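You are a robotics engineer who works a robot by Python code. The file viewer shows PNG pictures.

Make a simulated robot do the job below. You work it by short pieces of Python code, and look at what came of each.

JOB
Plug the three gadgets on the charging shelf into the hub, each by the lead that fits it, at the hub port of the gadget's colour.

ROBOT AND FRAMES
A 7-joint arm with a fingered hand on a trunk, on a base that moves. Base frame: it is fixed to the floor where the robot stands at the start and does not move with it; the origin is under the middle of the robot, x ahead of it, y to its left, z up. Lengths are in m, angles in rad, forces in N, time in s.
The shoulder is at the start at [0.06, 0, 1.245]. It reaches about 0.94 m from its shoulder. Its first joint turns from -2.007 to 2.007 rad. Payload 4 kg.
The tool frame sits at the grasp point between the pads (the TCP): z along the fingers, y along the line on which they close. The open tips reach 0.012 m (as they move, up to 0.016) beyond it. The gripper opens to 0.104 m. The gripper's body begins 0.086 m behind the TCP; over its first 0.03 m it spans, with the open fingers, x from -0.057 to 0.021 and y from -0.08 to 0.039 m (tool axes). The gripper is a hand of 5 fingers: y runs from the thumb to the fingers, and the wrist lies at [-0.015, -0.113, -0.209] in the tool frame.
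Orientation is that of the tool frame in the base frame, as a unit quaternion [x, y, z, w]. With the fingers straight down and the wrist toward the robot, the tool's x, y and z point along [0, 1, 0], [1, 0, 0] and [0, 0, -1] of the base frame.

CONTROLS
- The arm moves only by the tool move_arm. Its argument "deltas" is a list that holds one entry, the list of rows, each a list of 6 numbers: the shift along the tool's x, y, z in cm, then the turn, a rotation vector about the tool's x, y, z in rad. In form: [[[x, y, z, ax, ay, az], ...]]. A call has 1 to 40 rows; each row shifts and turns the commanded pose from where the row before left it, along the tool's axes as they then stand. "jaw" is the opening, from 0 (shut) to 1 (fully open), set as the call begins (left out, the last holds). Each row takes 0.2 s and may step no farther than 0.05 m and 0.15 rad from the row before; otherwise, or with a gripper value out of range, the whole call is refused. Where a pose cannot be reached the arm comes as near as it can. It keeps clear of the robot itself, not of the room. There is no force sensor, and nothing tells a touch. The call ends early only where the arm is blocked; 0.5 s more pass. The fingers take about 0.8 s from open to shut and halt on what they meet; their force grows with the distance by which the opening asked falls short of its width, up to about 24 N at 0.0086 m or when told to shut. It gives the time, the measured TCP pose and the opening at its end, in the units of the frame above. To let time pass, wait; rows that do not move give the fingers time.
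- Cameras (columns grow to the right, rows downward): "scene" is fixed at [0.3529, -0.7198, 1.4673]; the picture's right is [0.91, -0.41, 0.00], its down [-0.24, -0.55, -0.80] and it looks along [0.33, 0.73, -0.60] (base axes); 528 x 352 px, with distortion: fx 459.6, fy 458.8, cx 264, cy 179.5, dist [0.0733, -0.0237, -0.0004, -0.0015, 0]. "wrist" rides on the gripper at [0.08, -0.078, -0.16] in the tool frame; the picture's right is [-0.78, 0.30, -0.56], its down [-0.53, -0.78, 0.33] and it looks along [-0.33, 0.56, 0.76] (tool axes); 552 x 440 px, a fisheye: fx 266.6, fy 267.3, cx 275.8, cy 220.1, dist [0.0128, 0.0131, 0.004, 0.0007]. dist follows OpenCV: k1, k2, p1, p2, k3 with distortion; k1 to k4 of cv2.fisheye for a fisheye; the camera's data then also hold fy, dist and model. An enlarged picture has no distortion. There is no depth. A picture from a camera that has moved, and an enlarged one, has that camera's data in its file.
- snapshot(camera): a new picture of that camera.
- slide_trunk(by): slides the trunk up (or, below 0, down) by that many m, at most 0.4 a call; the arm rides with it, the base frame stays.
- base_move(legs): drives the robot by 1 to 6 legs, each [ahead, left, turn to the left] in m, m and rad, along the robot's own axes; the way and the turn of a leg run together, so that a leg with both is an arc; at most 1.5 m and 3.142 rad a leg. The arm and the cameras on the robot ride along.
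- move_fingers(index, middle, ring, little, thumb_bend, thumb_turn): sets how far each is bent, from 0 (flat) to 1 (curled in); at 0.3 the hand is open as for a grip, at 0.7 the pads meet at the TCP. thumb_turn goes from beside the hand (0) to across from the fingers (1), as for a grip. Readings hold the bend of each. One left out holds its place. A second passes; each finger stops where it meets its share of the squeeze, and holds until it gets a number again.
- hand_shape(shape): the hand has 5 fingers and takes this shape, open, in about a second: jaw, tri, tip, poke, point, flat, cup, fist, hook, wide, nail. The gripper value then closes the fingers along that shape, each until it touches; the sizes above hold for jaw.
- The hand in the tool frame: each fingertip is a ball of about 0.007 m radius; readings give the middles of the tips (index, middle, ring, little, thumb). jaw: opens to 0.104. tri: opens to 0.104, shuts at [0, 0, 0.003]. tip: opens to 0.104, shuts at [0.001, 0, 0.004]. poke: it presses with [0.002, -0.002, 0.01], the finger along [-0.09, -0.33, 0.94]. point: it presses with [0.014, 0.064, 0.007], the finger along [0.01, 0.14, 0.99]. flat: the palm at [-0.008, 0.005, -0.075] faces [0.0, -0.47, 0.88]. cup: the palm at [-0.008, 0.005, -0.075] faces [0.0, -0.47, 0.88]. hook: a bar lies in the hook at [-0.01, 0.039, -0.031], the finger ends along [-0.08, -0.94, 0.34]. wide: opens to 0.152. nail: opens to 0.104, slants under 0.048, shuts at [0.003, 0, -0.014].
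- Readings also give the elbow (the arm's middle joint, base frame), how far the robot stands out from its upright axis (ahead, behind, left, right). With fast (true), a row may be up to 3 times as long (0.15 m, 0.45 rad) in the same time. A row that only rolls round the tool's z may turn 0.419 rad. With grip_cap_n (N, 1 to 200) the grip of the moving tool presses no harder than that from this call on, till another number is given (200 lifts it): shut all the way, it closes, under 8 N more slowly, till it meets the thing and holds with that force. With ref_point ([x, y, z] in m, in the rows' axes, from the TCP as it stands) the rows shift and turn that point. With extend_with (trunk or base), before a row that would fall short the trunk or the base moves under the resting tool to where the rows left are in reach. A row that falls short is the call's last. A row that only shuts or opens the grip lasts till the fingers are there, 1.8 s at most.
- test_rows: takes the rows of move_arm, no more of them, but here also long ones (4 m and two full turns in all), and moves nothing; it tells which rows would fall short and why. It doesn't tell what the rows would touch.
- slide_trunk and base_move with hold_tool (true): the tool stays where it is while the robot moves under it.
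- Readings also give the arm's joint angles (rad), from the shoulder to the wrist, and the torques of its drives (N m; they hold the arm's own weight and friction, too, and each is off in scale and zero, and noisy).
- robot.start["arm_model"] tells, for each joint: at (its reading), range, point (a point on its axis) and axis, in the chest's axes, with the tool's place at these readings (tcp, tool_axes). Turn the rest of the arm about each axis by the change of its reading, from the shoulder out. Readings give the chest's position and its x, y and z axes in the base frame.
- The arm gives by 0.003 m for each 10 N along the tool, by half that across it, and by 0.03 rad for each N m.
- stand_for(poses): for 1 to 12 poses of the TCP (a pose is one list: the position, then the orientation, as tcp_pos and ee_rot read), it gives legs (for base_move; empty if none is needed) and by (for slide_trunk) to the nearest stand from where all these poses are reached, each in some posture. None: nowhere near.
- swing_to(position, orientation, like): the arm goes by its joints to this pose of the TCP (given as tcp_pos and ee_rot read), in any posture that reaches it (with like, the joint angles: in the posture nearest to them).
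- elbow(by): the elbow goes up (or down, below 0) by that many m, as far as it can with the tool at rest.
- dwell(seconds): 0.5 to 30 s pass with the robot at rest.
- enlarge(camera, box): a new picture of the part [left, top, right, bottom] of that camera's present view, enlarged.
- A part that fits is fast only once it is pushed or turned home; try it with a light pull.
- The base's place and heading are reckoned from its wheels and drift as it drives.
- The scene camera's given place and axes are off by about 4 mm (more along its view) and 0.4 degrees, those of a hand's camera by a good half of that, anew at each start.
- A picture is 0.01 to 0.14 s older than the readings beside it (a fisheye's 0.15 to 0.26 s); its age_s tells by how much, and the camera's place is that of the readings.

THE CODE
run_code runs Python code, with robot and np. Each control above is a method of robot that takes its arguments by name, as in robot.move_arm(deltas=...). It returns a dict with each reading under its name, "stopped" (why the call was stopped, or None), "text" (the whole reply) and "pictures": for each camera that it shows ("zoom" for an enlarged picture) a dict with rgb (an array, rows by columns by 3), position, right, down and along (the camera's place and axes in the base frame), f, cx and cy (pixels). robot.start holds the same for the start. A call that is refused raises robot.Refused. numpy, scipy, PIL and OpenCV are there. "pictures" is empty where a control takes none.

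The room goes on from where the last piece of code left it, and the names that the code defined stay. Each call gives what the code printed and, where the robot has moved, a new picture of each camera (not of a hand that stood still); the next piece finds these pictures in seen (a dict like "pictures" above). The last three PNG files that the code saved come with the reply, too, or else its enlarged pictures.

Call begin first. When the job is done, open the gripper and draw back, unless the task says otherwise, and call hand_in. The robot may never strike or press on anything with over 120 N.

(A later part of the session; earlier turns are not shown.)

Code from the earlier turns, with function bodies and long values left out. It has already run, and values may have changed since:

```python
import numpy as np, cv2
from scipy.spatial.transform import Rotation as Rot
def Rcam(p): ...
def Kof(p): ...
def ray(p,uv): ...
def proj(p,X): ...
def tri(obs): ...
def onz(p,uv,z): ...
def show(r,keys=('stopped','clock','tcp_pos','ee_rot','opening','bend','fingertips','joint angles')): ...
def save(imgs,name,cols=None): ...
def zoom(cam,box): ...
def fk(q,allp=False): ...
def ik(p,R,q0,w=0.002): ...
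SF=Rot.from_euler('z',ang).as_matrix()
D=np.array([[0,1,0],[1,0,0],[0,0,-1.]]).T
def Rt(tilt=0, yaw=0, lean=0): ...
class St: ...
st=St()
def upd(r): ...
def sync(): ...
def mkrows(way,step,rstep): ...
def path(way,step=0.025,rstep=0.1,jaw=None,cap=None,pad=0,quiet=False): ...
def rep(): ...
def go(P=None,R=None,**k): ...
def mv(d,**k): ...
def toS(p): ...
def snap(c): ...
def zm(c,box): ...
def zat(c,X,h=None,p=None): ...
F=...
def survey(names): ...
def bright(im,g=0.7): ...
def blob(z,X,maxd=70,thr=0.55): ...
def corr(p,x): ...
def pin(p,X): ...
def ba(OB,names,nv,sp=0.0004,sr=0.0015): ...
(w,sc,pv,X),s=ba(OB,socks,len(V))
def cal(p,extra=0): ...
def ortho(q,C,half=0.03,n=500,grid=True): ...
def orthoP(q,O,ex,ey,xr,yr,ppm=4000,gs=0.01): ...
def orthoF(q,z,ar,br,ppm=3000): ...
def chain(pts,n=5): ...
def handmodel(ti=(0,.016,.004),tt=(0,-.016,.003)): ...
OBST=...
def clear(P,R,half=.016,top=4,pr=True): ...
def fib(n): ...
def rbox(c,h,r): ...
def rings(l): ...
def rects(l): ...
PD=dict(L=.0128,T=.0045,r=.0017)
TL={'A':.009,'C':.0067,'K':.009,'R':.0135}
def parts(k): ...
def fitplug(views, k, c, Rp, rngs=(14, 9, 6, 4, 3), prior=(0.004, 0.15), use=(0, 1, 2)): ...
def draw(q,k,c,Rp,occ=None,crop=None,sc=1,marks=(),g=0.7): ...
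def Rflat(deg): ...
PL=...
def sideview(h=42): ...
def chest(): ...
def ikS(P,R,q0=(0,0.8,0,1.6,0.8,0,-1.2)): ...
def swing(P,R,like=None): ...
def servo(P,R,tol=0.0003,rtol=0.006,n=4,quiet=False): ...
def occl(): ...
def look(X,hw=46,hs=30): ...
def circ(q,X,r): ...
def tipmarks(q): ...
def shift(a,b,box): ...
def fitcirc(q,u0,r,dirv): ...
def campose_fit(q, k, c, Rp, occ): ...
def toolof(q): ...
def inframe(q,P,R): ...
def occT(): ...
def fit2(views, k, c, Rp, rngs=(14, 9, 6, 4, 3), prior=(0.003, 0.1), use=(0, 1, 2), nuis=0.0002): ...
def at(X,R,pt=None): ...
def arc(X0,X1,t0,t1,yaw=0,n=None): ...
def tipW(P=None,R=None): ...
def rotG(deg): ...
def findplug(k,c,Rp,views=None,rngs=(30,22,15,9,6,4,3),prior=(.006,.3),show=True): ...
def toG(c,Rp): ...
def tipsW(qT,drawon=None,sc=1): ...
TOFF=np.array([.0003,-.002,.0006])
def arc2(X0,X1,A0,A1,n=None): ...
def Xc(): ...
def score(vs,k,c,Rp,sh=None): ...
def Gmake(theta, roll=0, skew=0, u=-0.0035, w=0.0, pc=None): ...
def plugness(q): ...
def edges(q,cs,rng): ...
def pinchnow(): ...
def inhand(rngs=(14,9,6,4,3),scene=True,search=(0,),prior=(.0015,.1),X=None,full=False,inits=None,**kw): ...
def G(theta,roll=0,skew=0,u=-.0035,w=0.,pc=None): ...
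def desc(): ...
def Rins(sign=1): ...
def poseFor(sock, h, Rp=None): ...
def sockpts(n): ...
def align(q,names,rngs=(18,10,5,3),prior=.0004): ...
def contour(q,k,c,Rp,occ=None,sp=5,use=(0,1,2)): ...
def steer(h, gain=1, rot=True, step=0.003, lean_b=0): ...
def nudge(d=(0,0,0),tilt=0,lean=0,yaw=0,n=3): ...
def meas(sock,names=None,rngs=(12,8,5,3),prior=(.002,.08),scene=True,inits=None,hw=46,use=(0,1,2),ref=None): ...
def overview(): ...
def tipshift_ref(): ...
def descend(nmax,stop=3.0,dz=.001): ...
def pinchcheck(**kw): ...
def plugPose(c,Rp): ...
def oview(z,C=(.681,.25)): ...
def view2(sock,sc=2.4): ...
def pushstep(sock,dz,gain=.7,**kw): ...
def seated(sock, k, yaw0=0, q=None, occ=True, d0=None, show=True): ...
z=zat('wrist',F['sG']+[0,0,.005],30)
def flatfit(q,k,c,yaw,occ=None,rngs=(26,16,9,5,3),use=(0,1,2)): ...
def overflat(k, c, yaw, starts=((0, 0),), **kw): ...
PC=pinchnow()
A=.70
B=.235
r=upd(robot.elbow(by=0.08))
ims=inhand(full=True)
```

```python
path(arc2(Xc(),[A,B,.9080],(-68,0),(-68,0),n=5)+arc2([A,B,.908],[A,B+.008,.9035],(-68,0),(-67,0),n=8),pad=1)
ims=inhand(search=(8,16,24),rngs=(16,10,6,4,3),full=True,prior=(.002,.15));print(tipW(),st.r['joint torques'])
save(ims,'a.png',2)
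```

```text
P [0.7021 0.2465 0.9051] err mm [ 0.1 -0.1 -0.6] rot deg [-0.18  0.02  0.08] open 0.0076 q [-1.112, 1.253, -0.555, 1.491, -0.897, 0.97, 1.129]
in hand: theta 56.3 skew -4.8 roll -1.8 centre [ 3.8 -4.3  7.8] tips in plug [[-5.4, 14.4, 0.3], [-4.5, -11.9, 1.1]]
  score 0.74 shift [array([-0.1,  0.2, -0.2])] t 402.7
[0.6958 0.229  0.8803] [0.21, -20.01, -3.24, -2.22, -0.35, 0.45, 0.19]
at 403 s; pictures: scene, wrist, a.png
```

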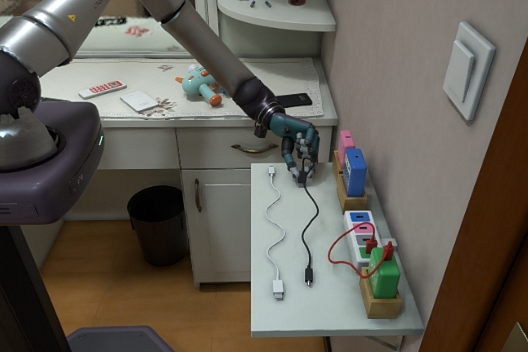

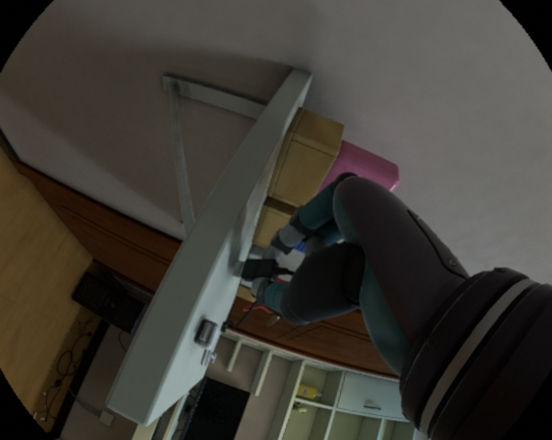

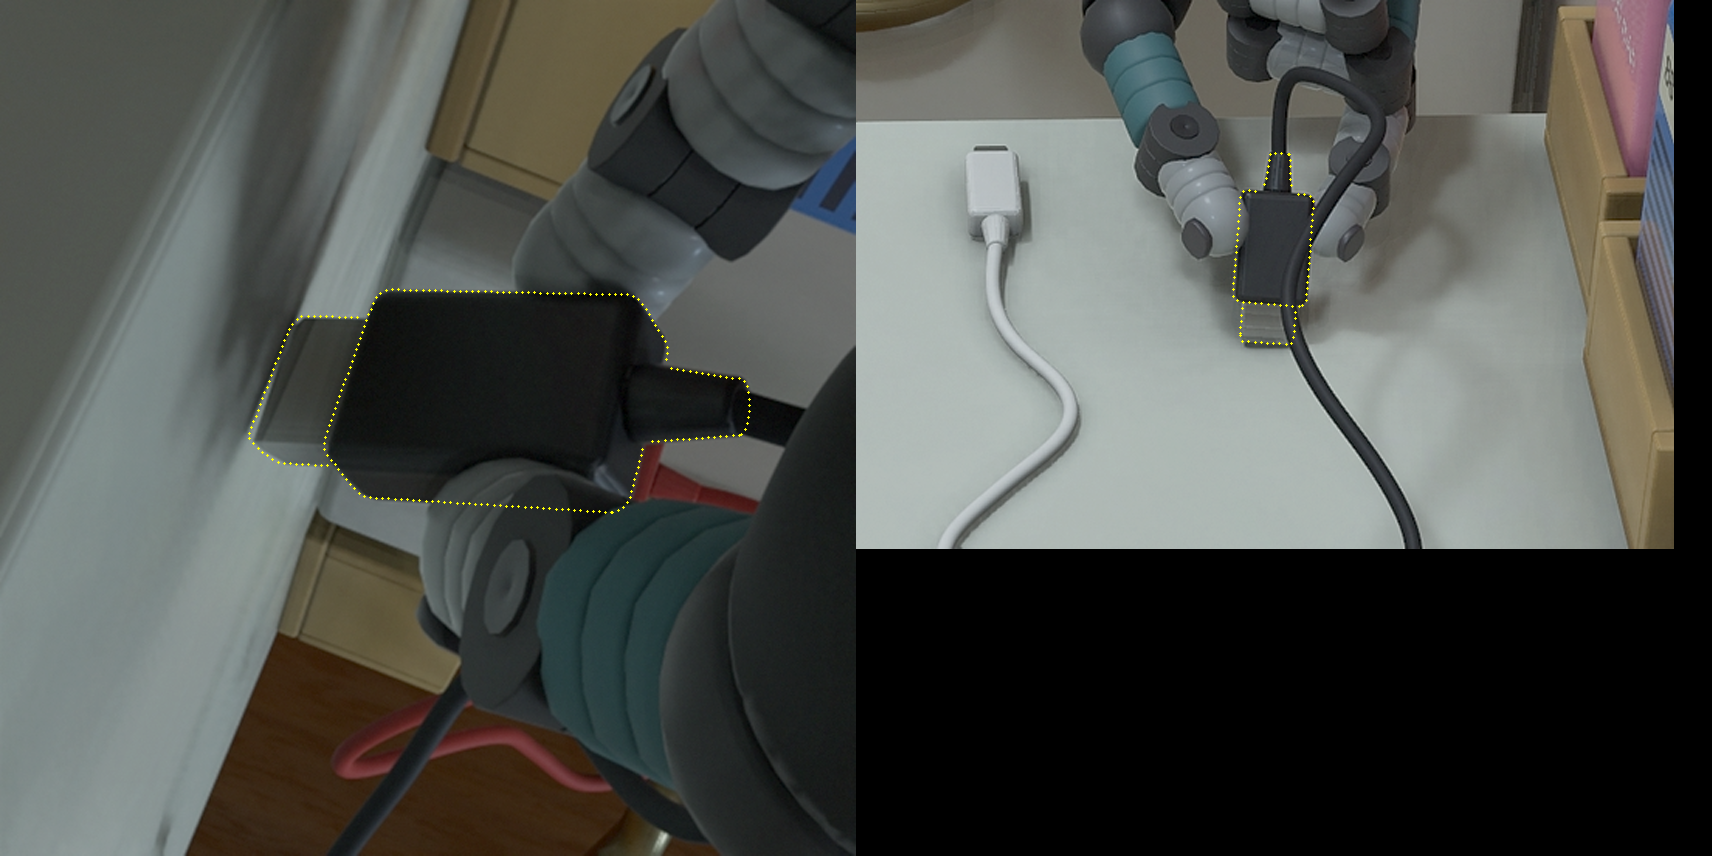

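```python
import inspect
names=['upd','sync','go','mv','path','swing','Rt','at','Xc','arc2','pinchnow','clear','G','toG','rotG','inhand','poseFor','meas','steer','nudge','pushstep','seated','view2','overflat','descend','oview','overview','save','zat','zm','snap','findplug','flatfit','pinchcheck','tipW','Rflat','Rins']
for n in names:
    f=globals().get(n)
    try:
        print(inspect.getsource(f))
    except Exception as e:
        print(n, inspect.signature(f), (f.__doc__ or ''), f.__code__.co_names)
```

```text
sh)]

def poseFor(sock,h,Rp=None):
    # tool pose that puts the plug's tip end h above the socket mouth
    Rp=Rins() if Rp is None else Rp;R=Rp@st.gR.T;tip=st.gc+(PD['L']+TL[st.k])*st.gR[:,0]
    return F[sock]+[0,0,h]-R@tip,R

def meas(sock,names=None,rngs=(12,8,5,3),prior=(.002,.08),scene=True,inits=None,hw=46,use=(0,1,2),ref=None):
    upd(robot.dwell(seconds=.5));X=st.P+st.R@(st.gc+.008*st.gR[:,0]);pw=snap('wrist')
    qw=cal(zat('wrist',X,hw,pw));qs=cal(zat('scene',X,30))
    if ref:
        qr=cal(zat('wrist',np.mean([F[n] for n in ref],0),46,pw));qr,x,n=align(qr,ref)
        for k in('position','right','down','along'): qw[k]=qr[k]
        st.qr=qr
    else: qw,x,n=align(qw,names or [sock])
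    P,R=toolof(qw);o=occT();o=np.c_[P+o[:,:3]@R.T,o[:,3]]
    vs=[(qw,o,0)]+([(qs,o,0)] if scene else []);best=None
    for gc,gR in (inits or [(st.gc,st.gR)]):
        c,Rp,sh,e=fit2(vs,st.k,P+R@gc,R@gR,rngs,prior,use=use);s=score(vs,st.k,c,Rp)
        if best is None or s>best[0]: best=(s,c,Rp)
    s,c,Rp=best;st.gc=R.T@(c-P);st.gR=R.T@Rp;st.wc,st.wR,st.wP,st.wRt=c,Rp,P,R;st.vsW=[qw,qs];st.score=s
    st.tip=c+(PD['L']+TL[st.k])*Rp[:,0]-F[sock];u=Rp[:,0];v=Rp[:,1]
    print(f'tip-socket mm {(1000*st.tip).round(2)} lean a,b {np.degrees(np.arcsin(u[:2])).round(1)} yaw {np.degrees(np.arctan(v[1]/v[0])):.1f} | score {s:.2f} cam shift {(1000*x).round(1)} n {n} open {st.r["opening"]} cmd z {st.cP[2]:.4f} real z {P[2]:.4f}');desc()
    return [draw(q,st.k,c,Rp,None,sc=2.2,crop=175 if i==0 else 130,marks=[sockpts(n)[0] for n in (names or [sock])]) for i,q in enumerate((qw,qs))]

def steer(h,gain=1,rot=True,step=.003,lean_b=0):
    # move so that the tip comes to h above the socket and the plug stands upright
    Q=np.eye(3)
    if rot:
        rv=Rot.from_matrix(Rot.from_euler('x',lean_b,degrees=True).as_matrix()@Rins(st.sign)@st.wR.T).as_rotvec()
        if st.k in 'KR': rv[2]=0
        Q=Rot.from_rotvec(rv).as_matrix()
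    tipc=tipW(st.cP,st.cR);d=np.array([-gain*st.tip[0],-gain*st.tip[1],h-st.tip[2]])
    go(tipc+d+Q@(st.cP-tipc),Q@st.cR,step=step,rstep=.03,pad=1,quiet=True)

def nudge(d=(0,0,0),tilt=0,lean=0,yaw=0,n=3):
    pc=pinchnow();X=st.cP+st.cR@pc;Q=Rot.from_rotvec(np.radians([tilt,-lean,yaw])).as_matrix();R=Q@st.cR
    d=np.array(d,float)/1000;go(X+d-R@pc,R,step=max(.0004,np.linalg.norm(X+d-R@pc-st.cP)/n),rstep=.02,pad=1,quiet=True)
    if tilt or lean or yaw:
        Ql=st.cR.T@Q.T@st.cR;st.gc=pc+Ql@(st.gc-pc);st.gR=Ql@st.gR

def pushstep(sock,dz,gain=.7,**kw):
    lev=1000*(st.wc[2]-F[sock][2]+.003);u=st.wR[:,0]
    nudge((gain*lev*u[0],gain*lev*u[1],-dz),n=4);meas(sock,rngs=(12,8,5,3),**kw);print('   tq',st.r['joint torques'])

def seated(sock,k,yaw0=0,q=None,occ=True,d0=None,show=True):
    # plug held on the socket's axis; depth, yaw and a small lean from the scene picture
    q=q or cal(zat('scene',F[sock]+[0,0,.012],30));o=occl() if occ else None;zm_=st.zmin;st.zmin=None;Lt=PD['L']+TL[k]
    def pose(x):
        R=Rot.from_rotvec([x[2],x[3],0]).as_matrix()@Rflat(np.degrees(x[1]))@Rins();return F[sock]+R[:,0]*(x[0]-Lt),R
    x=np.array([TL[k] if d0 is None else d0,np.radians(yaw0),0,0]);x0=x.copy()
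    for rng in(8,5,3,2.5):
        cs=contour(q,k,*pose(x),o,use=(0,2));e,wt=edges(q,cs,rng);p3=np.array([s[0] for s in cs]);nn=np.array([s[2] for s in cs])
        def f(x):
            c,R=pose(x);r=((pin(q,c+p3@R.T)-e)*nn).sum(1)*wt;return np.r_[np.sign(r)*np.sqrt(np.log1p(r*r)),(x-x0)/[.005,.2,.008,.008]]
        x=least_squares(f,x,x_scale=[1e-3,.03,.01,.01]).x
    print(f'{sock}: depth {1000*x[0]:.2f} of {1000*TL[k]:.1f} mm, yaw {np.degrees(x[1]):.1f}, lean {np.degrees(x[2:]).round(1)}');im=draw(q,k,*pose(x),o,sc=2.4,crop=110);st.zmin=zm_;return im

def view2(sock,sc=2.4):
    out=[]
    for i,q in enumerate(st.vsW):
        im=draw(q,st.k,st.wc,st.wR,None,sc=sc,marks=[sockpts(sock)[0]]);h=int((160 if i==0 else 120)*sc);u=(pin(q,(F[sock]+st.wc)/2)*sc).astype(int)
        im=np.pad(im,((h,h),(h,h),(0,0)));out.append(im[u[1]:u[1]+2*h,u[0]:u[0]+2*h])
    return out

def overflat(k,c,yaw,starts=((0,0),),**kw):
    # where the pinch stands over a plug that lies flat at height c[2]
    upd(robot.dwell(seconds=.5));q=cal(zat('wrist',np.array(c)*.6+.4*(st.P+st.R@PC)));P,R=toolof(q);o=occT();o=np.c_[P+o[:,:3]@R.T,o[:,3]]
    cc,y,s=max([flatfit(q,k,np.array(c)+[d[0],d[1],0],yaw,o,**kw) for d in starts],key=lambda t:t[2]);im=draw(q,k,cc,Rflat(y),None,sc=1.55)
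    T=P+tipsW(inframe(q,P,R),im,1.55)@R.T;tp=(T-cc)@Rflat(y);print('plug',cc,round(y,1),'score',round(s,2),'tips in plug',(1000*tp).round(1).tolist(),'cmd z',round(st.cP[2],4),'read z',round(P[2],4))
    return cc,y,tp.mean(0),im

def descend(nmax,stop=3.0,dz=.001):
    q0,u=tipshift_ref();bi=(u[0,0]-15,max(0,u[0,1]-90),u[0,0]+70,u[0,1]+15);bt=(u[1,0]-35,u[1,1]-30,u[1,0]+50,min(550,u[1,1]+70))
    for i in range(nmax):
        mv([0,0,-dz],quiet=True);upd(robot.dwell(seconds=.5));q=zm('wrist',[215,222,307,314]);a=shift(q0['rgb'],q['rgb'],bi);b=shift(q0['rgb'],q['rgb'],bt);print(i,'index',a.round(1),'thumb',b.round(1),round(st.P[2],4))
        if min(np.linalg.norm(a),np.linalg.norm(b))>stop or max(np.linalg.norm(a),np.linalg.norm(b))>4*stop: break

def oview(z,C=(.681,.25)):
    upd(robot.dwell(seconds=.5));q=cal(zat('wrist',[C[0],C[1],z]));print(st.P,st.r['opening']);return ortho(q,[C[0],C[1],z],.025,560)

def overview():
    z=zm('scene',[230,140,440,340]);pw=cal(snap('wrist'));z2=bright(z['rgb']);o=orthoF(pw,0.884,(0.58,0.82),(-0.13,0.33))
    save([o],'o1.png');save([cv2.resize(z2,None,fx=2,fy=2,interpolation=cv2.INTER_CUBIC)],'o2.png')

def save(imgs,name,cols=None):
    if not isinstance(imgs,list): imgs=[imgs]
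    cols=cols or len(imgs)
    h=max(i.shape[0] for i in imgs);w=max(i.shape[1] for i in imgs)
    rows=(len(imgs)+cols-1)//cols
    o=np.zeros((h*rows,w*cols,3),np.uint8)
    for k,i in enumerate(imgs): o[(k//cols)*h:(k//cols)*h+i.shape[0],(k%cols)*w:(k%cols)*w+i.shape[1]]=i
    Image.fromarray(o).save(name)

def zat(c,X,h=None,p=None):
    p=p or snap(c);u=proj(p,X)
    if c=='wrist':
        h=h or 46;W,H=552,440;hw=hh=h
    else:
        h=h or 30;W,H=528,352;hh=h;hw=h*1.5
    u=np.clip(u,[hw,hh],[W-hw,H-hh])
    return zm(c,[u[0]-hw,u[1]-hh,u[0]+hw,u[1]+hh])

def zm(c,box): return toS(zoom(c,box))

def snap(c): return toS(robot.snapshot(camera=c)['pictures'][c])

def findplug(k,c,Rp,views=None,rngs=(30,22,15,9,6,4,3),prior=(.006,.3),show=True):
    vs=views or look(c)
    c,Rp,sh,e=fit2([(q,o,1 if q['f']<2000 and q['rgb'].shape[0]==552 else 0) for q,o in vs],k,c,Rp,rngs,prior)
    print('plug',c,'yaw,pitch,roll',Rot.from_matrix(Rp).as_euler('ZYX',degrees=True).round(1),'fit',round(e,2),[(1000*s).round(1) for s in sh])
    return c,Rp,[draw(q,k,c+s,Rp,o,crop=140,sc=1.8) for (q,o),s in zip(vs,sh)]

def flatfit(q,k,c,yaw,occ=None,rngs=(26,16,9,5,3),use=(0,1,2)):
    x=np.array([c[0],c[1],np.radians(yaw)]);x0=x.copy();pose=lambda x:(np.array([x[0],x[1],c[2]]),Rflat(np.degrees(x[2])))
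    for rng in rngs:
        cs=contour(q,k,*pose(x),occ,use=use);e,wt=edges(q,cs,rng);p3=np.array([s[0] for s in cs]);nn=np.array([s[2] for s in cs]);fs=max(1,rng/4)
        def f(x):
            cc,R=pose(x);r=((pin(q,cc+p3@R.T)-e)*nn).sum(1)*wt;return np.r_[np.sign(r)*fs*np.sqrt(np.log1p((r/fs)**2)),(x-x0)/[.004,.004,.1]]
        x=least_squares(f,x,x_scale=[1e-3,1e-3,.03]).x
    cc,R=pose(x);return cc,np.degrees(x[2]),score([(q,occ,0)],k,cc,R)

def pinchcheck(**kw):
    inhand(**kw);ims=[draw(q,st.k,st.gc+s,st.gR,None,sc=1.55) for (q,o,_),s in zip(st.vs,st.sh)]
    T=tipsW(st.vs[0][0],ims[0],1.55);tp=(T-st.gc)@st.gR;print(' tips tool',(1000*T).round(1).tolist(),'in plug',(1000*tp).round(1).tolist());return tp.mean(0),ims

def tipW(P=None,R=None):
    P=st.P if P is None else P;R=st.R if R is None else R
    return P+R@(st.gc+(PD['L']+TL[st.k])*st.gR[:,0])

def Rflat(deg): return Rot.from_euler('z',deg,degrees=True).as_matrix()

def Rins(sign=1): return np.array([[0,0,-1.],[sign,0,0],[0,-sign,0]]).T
at 403 s; pictures: none, as the robot has not moved
```

```python
print(OBST); print(PD, TL, PC, TOFF); print({k:v.round(4) for k,v in F.items()}); print(PL)
z=zm('scene',[230,140,440,340]);w=snap('wrist')
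save([cv2.resize(bright(z['rgb']),None,fx=2,fy=2,interpolation=cv2.INTER_CUBIC)],'o2.png');save([cv2.resize(w['rgb'],None,fx=2,fy=2,interpolation=cv2.INTER_CUBIC)],'o1.png')
print(st.P,st.cP,Xc(),st.r['opening'])
```

```text
{'shelf': ([0.592, -0.119, 0.865], [0.85, 0.322, 0.88]), 'wall': ([0.848, -1, 0], [1, 1, 2]), 'hub': ([0.767, -0.012, 0.88], [0.815, 0.118, 0.9123]), 'green': ([0.776, -0.092, 0.88], [0.805, -0.038, 0.973]), 'blue': ([0.777, 0.148, 0.88], [0.805, 0.214, 0.989]), 'pink': ([0.781, 0.239, 0.88], [0.801, 0.302, 0.977]), 'hg': ([0.769, -0.099, 0.88], [0.812, -0.031, 0.922]), 'hb': ([0.77, 0.141, 0.88], [0.812, 0.221, 0.922]), 'hp': ([0.775, 0.232, 0.88], [0.808, 0.309, 0.922])}
{'L': 0.0128, 'T': 0.0045, 'r': 0.0017} {'A': 0.009, 'C': 0.0067, 'K': 0.009, 'R': 0.0139} [ 0.0006 -0.002   0.0042] [ 0.0003 -0.002   0.0006]
Traceback (most recent call last):
  File "code87", line 1, in <module>
    print(OBST); print(PD, TL, PC, TOFF); print({k:v.round(4) for k,v in F.items()}); print(PL)
                                                   ^^^^^^^
AttributeError: 'list' object has no attribute 'round'. Did you mean: 'count'?
at 403 s; pictures: none, as the robot has not moved
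```

```python
print(F); print(PL)
z=zm('scene',[230,140,440,340]);w=snap('wrist')
save([cv2.resize(bright(z['rgb']),None,fx=2,fy=2,interpolation=cv2.INTER_CUBIC)],'o2.png');save([cv2.resize(w['rgb'],None,fx=2,fy=2,interpolation=cv2.INTER_CUBIC)],'o1.png')
print(st.P,st.cP,Xc(),st.r['opening'])
save(inhand(),'ih.png')
```

```text
{'sG': array([ 0.7907, -0.0648,  0.9728]), 'hub': [0.791, 0.065, 0.913], 'sB': array([0.7912, 0.1806, 0.9889]), 'sP': array([0.7913, 0.2704, 0.977 ]), 'wA': [0.637, -0.037, 0.885], 'kB': [0.685, -0.075, 0.885], 'rA': [0.7195, -0.049, 0.885], 'wC': [0.636, 0.283, 0.885], 'kA': [0.675, 0.24, 0.885], 'rB': [0.71, 0.27, 0.885], 'hB': array([0.7908, 0.0978, 0.9123]), 'hP': array([0.7907, 0.0679, 0.9122]), 'hY': array([0.7906, 0.038 , 0.9122]), 'hG': array([0.7905, 0.0081, 0.9124])}
{'wA': (array([ 0.6356, -0.04  ,  0.8843]), array([[-0.0049,  0.9998, -0.0216],
       [-0.9994, -0.0057, -0.034 ],
       [-0.0341,  0.0215,  0.9992]])), 'kB': (array([ 0.6846, -0.0765,  0.8844]), array([[-0.0009,  0.9998,  0.0221],
       [-1.    , -0.0007, -0.0072],
       [-0.0072, -0.0221,  0.9997]])), 'rA': (array([ 0.7188, -0.0019,  0.892 ]), array([[-0.4891,  0.8359, -0.2491],
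       [-0.7069, -0.5472, -0.4481],
       [-0.5109, -0.0431,  0.8586]])), 'wC': (array([0.637 , 0.2833, 0.8842]), array([[ 0.0052, -0.9999,  0.0157],
       [ 0.9997,  0.0048, -0.0241],
       [ 0.024 ,  0.0158,  0.9996]])), 'kA': (array([0.6852, 0.2468, 0.8842]), array([[ 0.0027, -0.9997,  0.0244],
       [ 1.    ,  0.0028,  0.0036],
       [-0.0037,  0.0243,  0.9997]])), 'rB': (array([0.7111, 0.2417, 0.8836]), array([[ 0.8701, -0.4929, -0.0042],
       [ 0.4928,  0.8701, -0.0085],
       [ 0.0079,  0.0053,  1.    ]]))}
[0.702  0.2467 0.905 ] [0.702  0.2466 0.9057] [0.7    0.243  0.9035] 0.0076
in hand: theta 56.6 skew -4.7 roll -0.0 centre [ 3.8 -4.3  8. ] tips in plug [[-5.5, 14.4, 0.6], [-4.6, -12.1, 0.6]]
  score 0.74 shift [array([-0.1,  0.1, -0.2])] t 403.2
at 403 s; pictures: scene, wrist, o2.png, o1.png, ih.png
```

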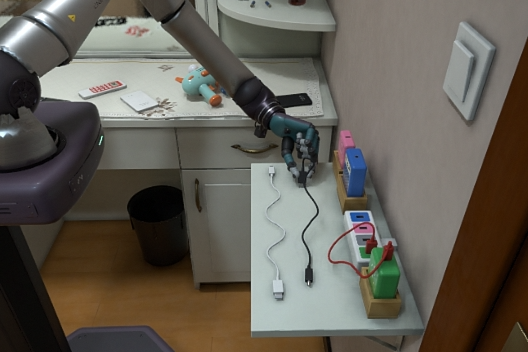

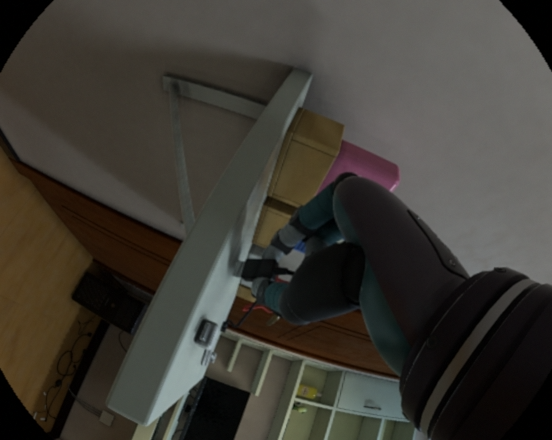

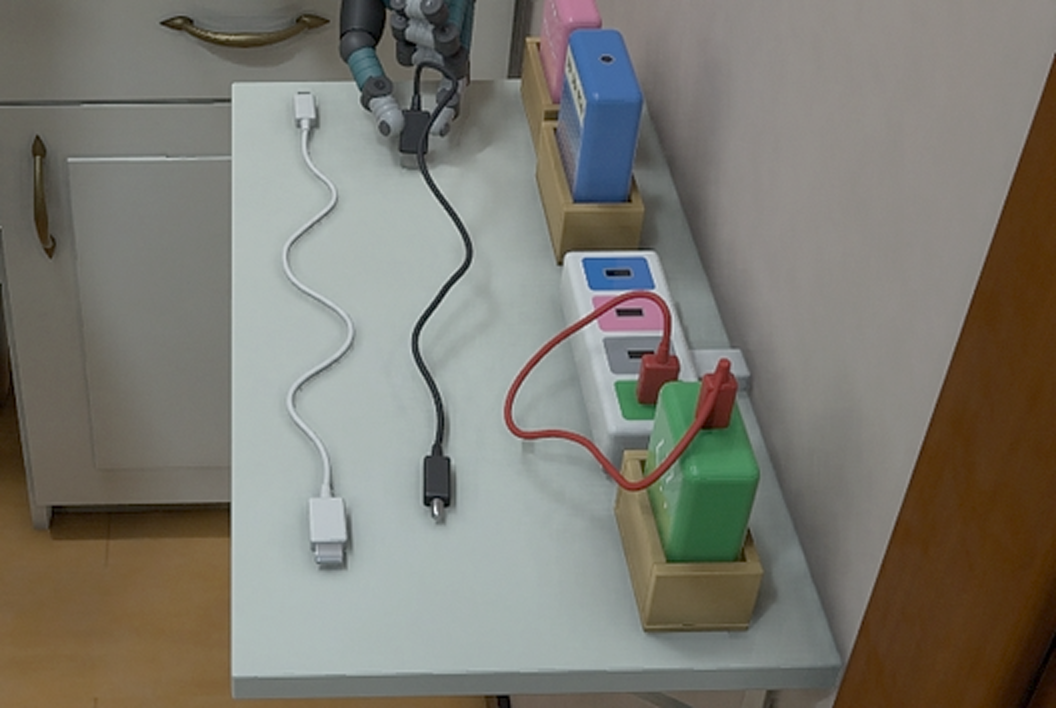

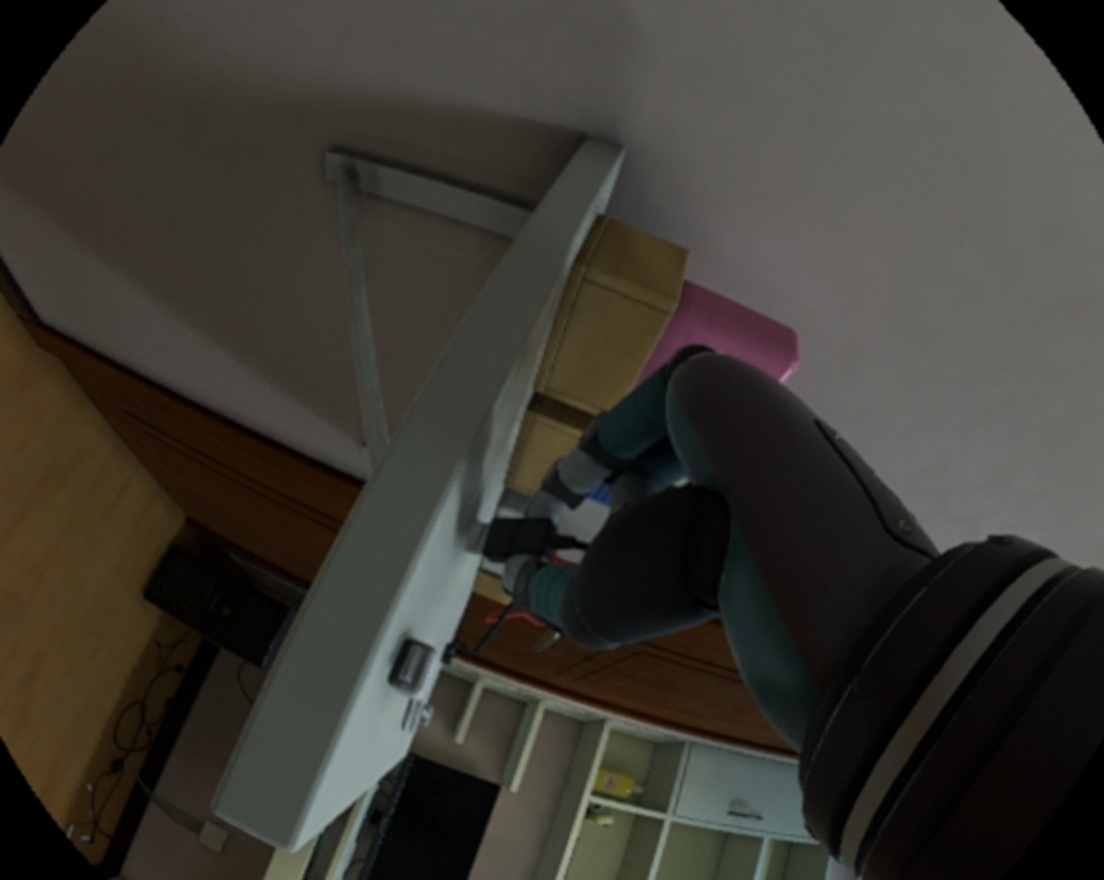

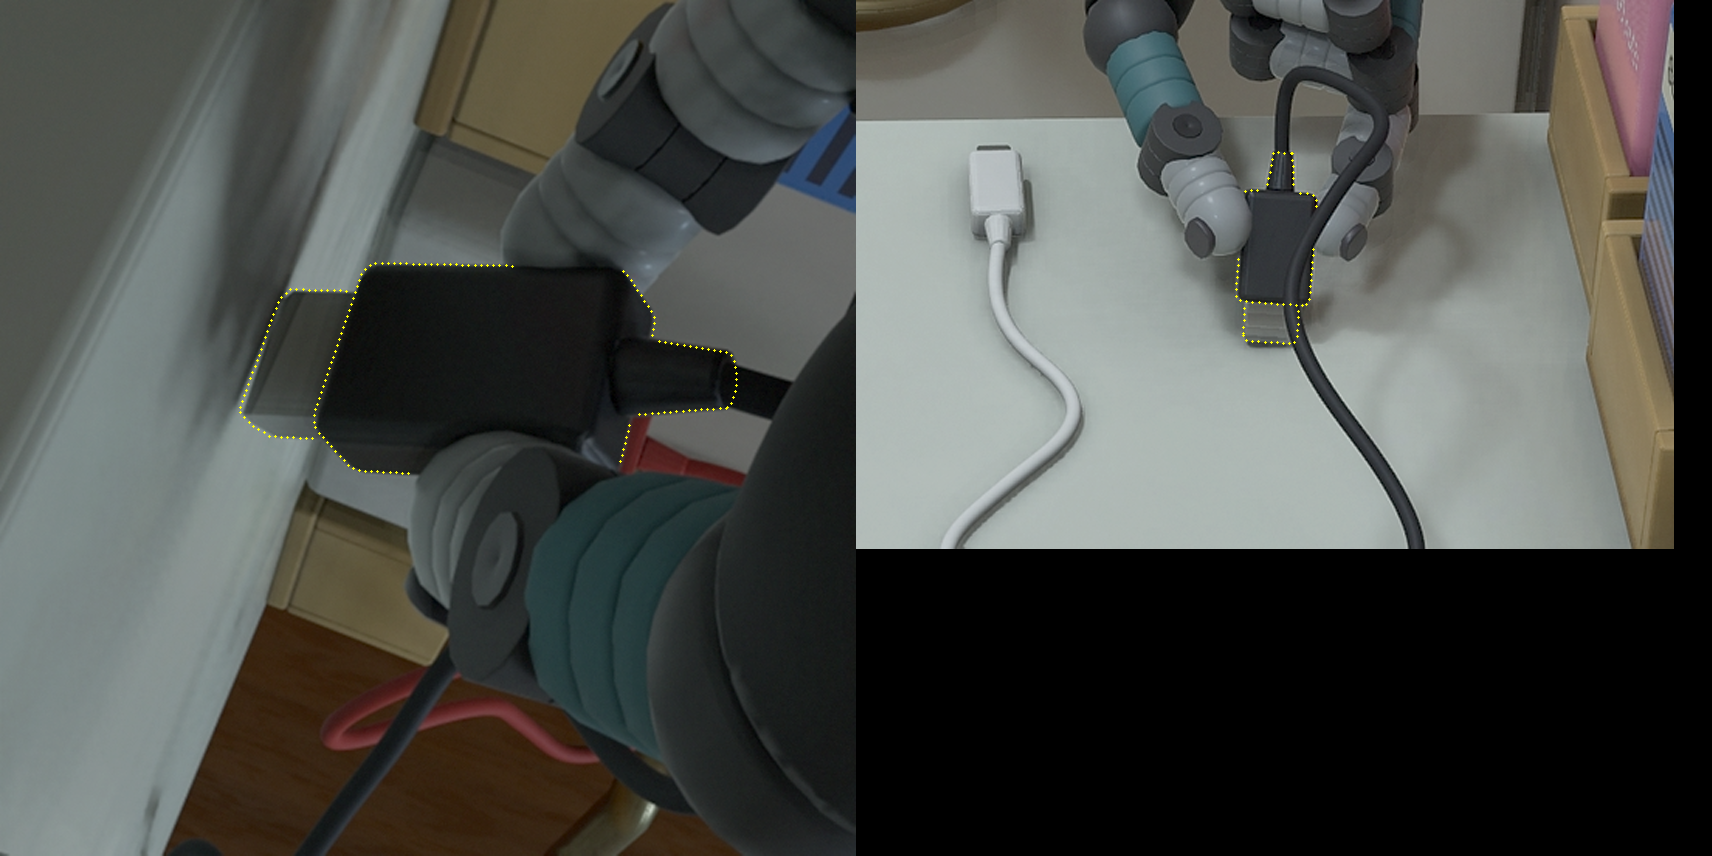

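```python
path(arc2(Xc(),[A,B+.0105,.9020],(-67,0),(-50,0),n=8),pad=1)
save(inhand(search=(0,12,22)),'ih.png');print(st.r['elbow'])
```

```text
P [0.7022 0.2501 0.9039] err mm [ 0.2  1.8 -1.3] rot deg [ 0.17 -0.03 -0.02] open 0.0071 q [-1.084, 1.098, -0.562, 1.634, -0.888, 0.717, 1.243]
in hand: theta 81.8 skew -2.7 roll 0.3 centre [ 1.6 -3.5 10.6] tips in plug [[-5.8, 13.1, -0.9], [-5.6, -14.0, -0.2]]
  score 0.56 shift [array([0. , 0. , 0.1])] t 405.8
[0.4917, 0.2099, 1.3238]
at 406 s; pictures: scene, wrist, ih.png
```

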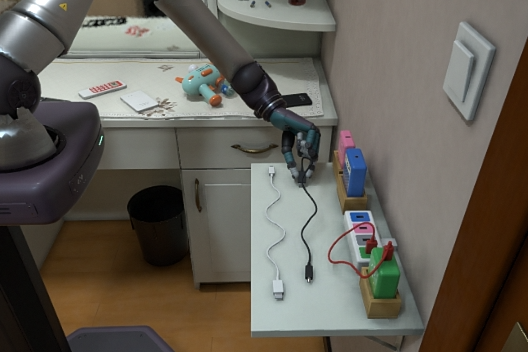

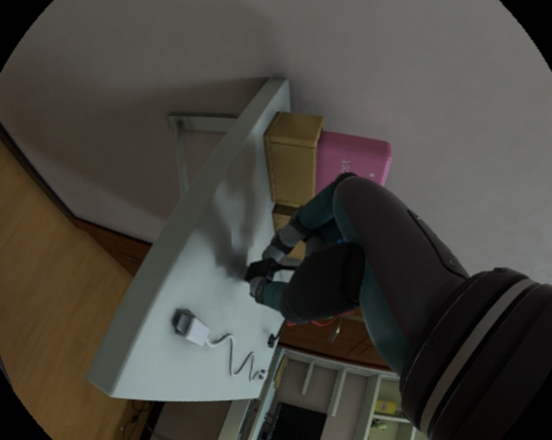

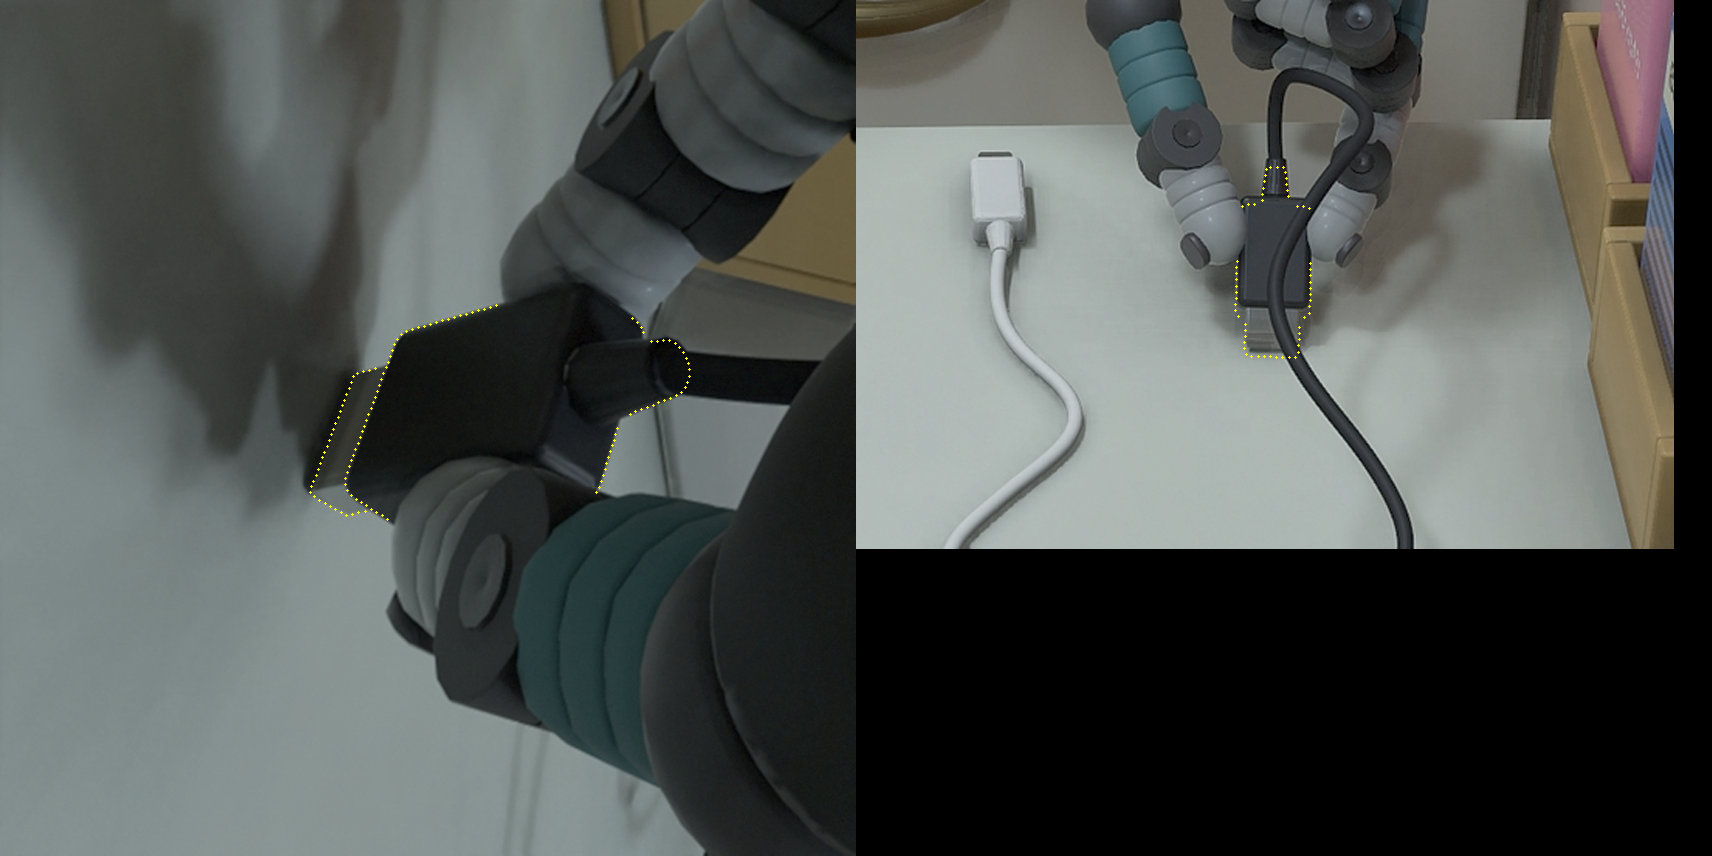

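```python
path(arc2(Xc(),[A,B+.011,.9016],(-50,0),(-32,0),n=8),pad=1)
save(inhand(search=(0,10,18,26),rngs=(18,12,8,5,3)),'ih.png');print(st.r['elbow'])
```

```text
P [0.7015 0.2483 0.9055] err mm [-0.6  0.6  0. ] rot deg [ 0.03 -0.15 -0.14] open 0.0069 q [-1.038, 0.965, -0.6, 1.78, -0.899, 0.407, 1.356]
in hand: theta 98.6 skew -3.0 roll 3.1 centre [-0.7 -3.4  9. ] tips in plug [[-4.7, 13.0, -1.2], [-4.5, -12.9, 0.3]]
  score 0.64 shift [array([-0. ,  0.4, -0.3])] t 408.5
[0.48, 0.1849, 1.365]
at 409 s; pictures: scene, wrist, ih.png
```

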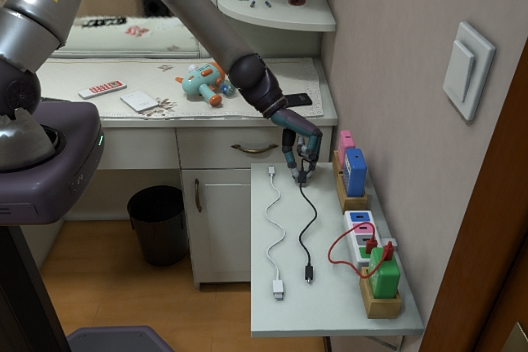

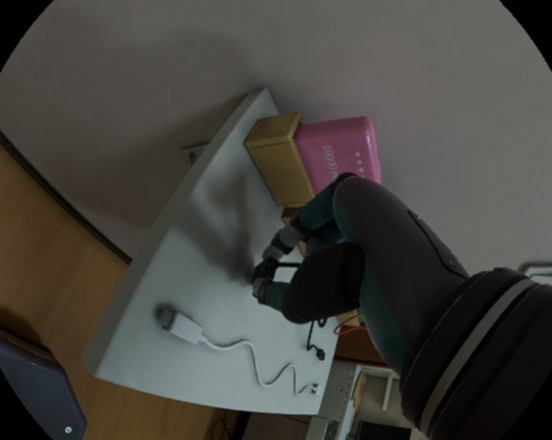

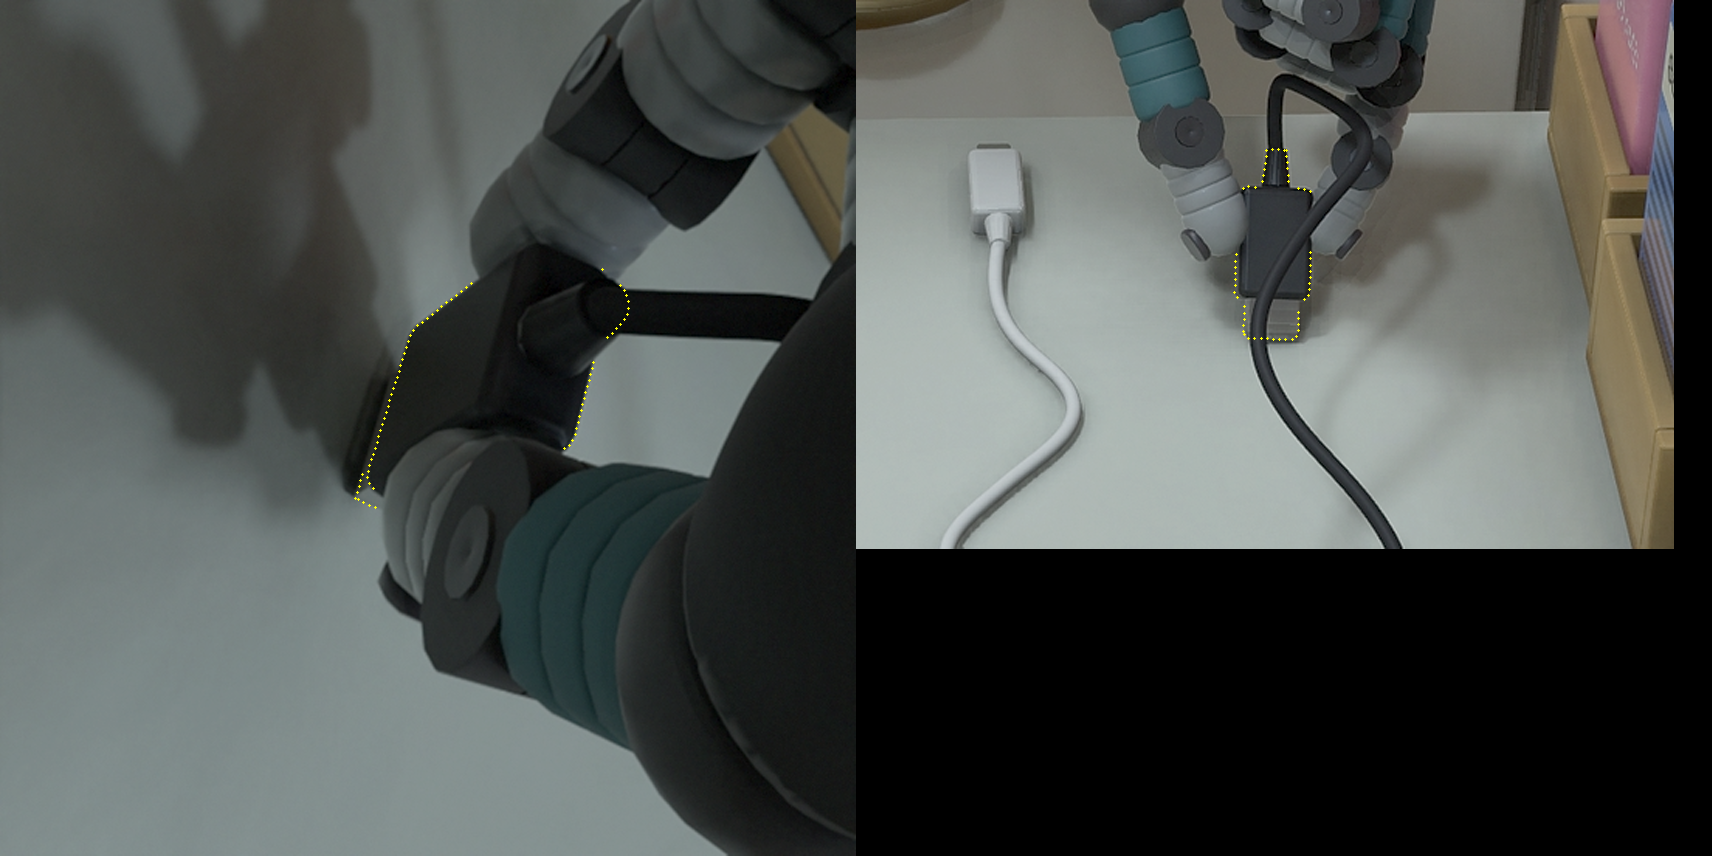

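```python
path(arc2(Xc(),[A,B+.011,.9016],(-32,0),(-28,0),n=2))
path(arc2(Xc(),[A,B+.006,.912],(-28,0),(-28,0),n=6))
path(arc2(Xc(),[A,B,.925],(-28,0),(-15,0),n=4),pad=1)
save(inhand(search=(4,-5,-12,-20),rngs=(18,12,8,5,3)),'ih.png');print(st.r['elbow'])
```

```text
P [0.7022 0.2486 0.9063] err mm [0.2 1.2 0.7] rot deg [-0.06 -0.04 -0.14] open 0.0069 q [-1.025, 0.941, -0.611, 1.808, -0.899, 0.335, 1.374]
P [0.7048 0.2425 0.9142] err mm [ 2.7  0.1 -1.8] rot deg [ 0.05 -0.12 -0.18] open 0.0069 q [-1.019, 0.913, -0.616, 1.822, -0.904, 0.333, 1.356]
P [0.7012 0.236  0.9283] err mm [-0.8  0.5 -0.9] rot deg [ 0.12 -0.21 -0.11] open 0.0069 q [-0.946, 0.808, -0.649, 1.922, -0.904, 0.093, 1.374]
in hand: theta 86.1 skew -3.1 roll 3.2 centre [ 0.7 -3.5  9.7] tips in plug [[-5.1, 13.1, -0.6], [-4.2, -12.8, 0.8]]
  score 0.88 shift [array([ 0. ,  0.1, -0.1])] t 412.8
[0.4635, 0.1432, 1.4064]
at 413 s; pictures: scene, wrist, ih.png
```

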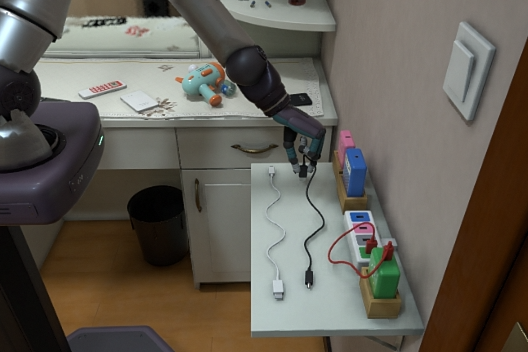

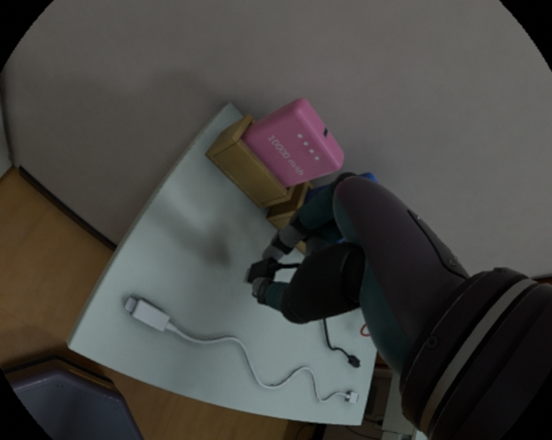

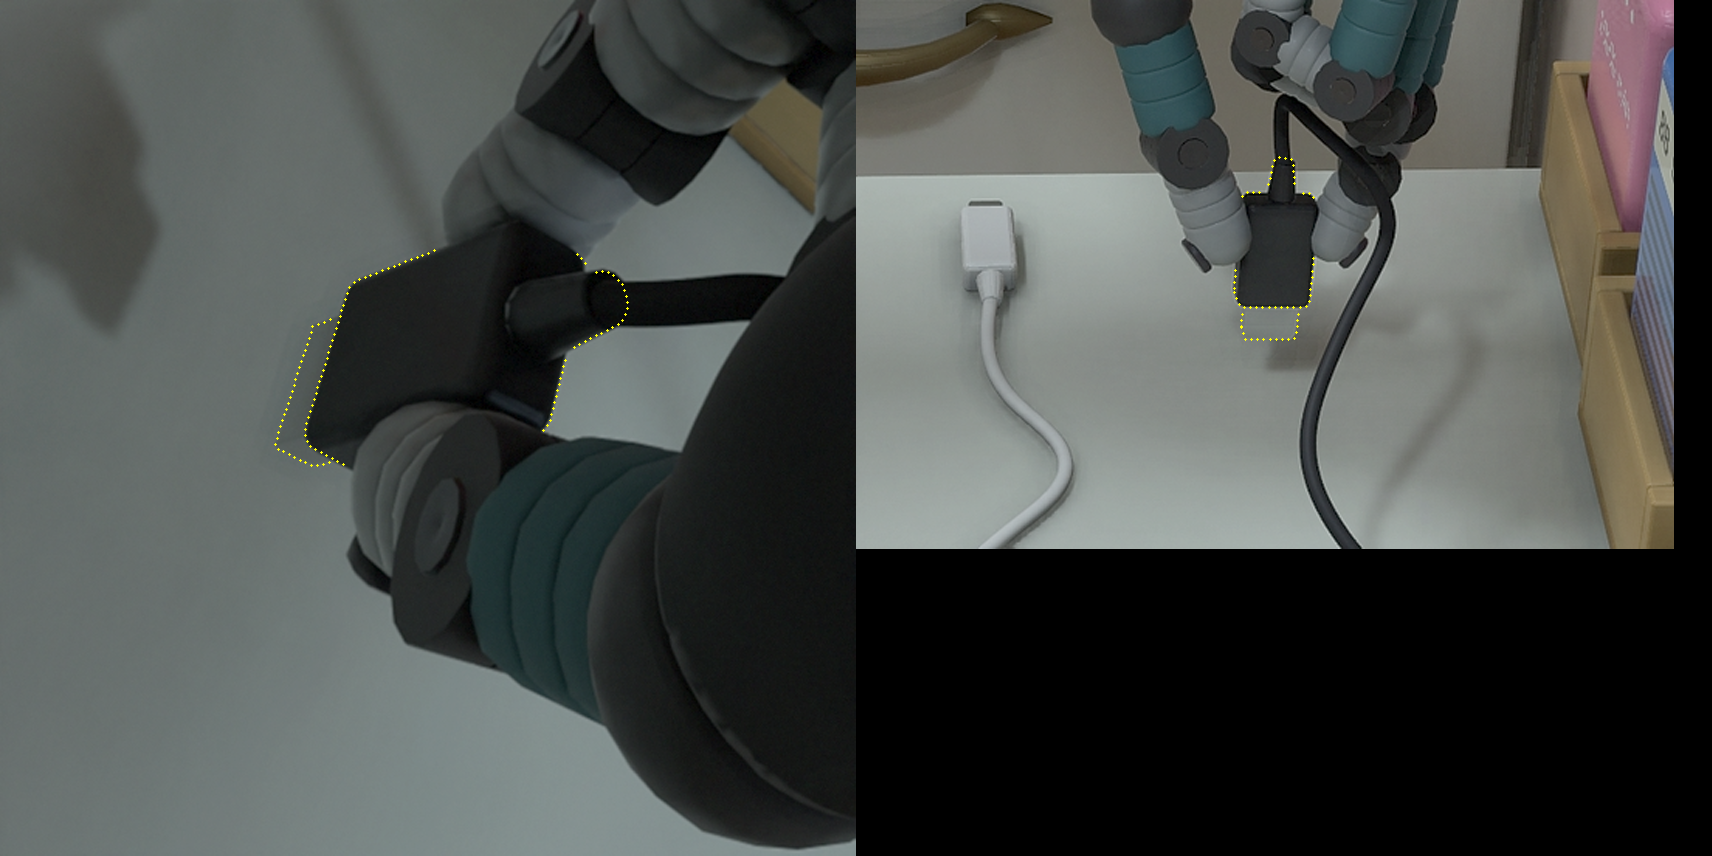

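```python
st.sign=1
Pf,Rf=poseFor('hB',-.009);print(Pf,Rot.from_matrix(Rf@D.T).as_euler('ZXY',degrees=True));clear(Pf,Rf,.013,6)
Pf,Rf=poseFor('hB',.02)
P1=np.array([.712,.19,.975]);P2=np.array([.72,.15,1.0]);clear(P1,Rf,.013);clear(P2,Rf,.013)
path([(P1,Rf),(P2,Rf)],step=.012,pad=2);print(st.r['elbow'])
z=zm('scene',[230,140,440,340]);save([cv2.resize(bright(z['rgb']),None,fx=2,fy=2,interpolation=cv2.INTER_CUBIC)],'o2.png')
```

```text
[0.7937 0.0976 0.935 ] [-3.3733 -3.9154 -3.0917]
 clear [(11.5, 'thumb', 'hub'), (12.2, 'index', 'hub'), (15.7, 'mid', 'wall'), (17.8, 'index', 'wall'), (22.2, 'ring', 'wall'), (25.2, 'palm', 'wall')]
 clear [(30.5, 'mid', 'blue'), (32.8, 'index', 'blue'), (41.0, 'ring', 'blue'), (57.2, 'little', 'blue')]
 clear [(34.0, 'index', 'blue'), (42.9, 'mid', 'blue'), (57.9, 'ring', 'blue'), (62.7, 'thumb', 'blue')]
P [0.7207 0.1493 0.9987] err mm [ 0.7 -0.7 -1.3] rot deg [-0.12  0.08  0.07] open 0.0069 q [-0.522, 0.515, -0.471, 2.005, -1.059, -0.023, 1.281]
[0.4197, 0.0348, 1.4691]
at 416 s; pictures: scene, wrist, o2.png
```

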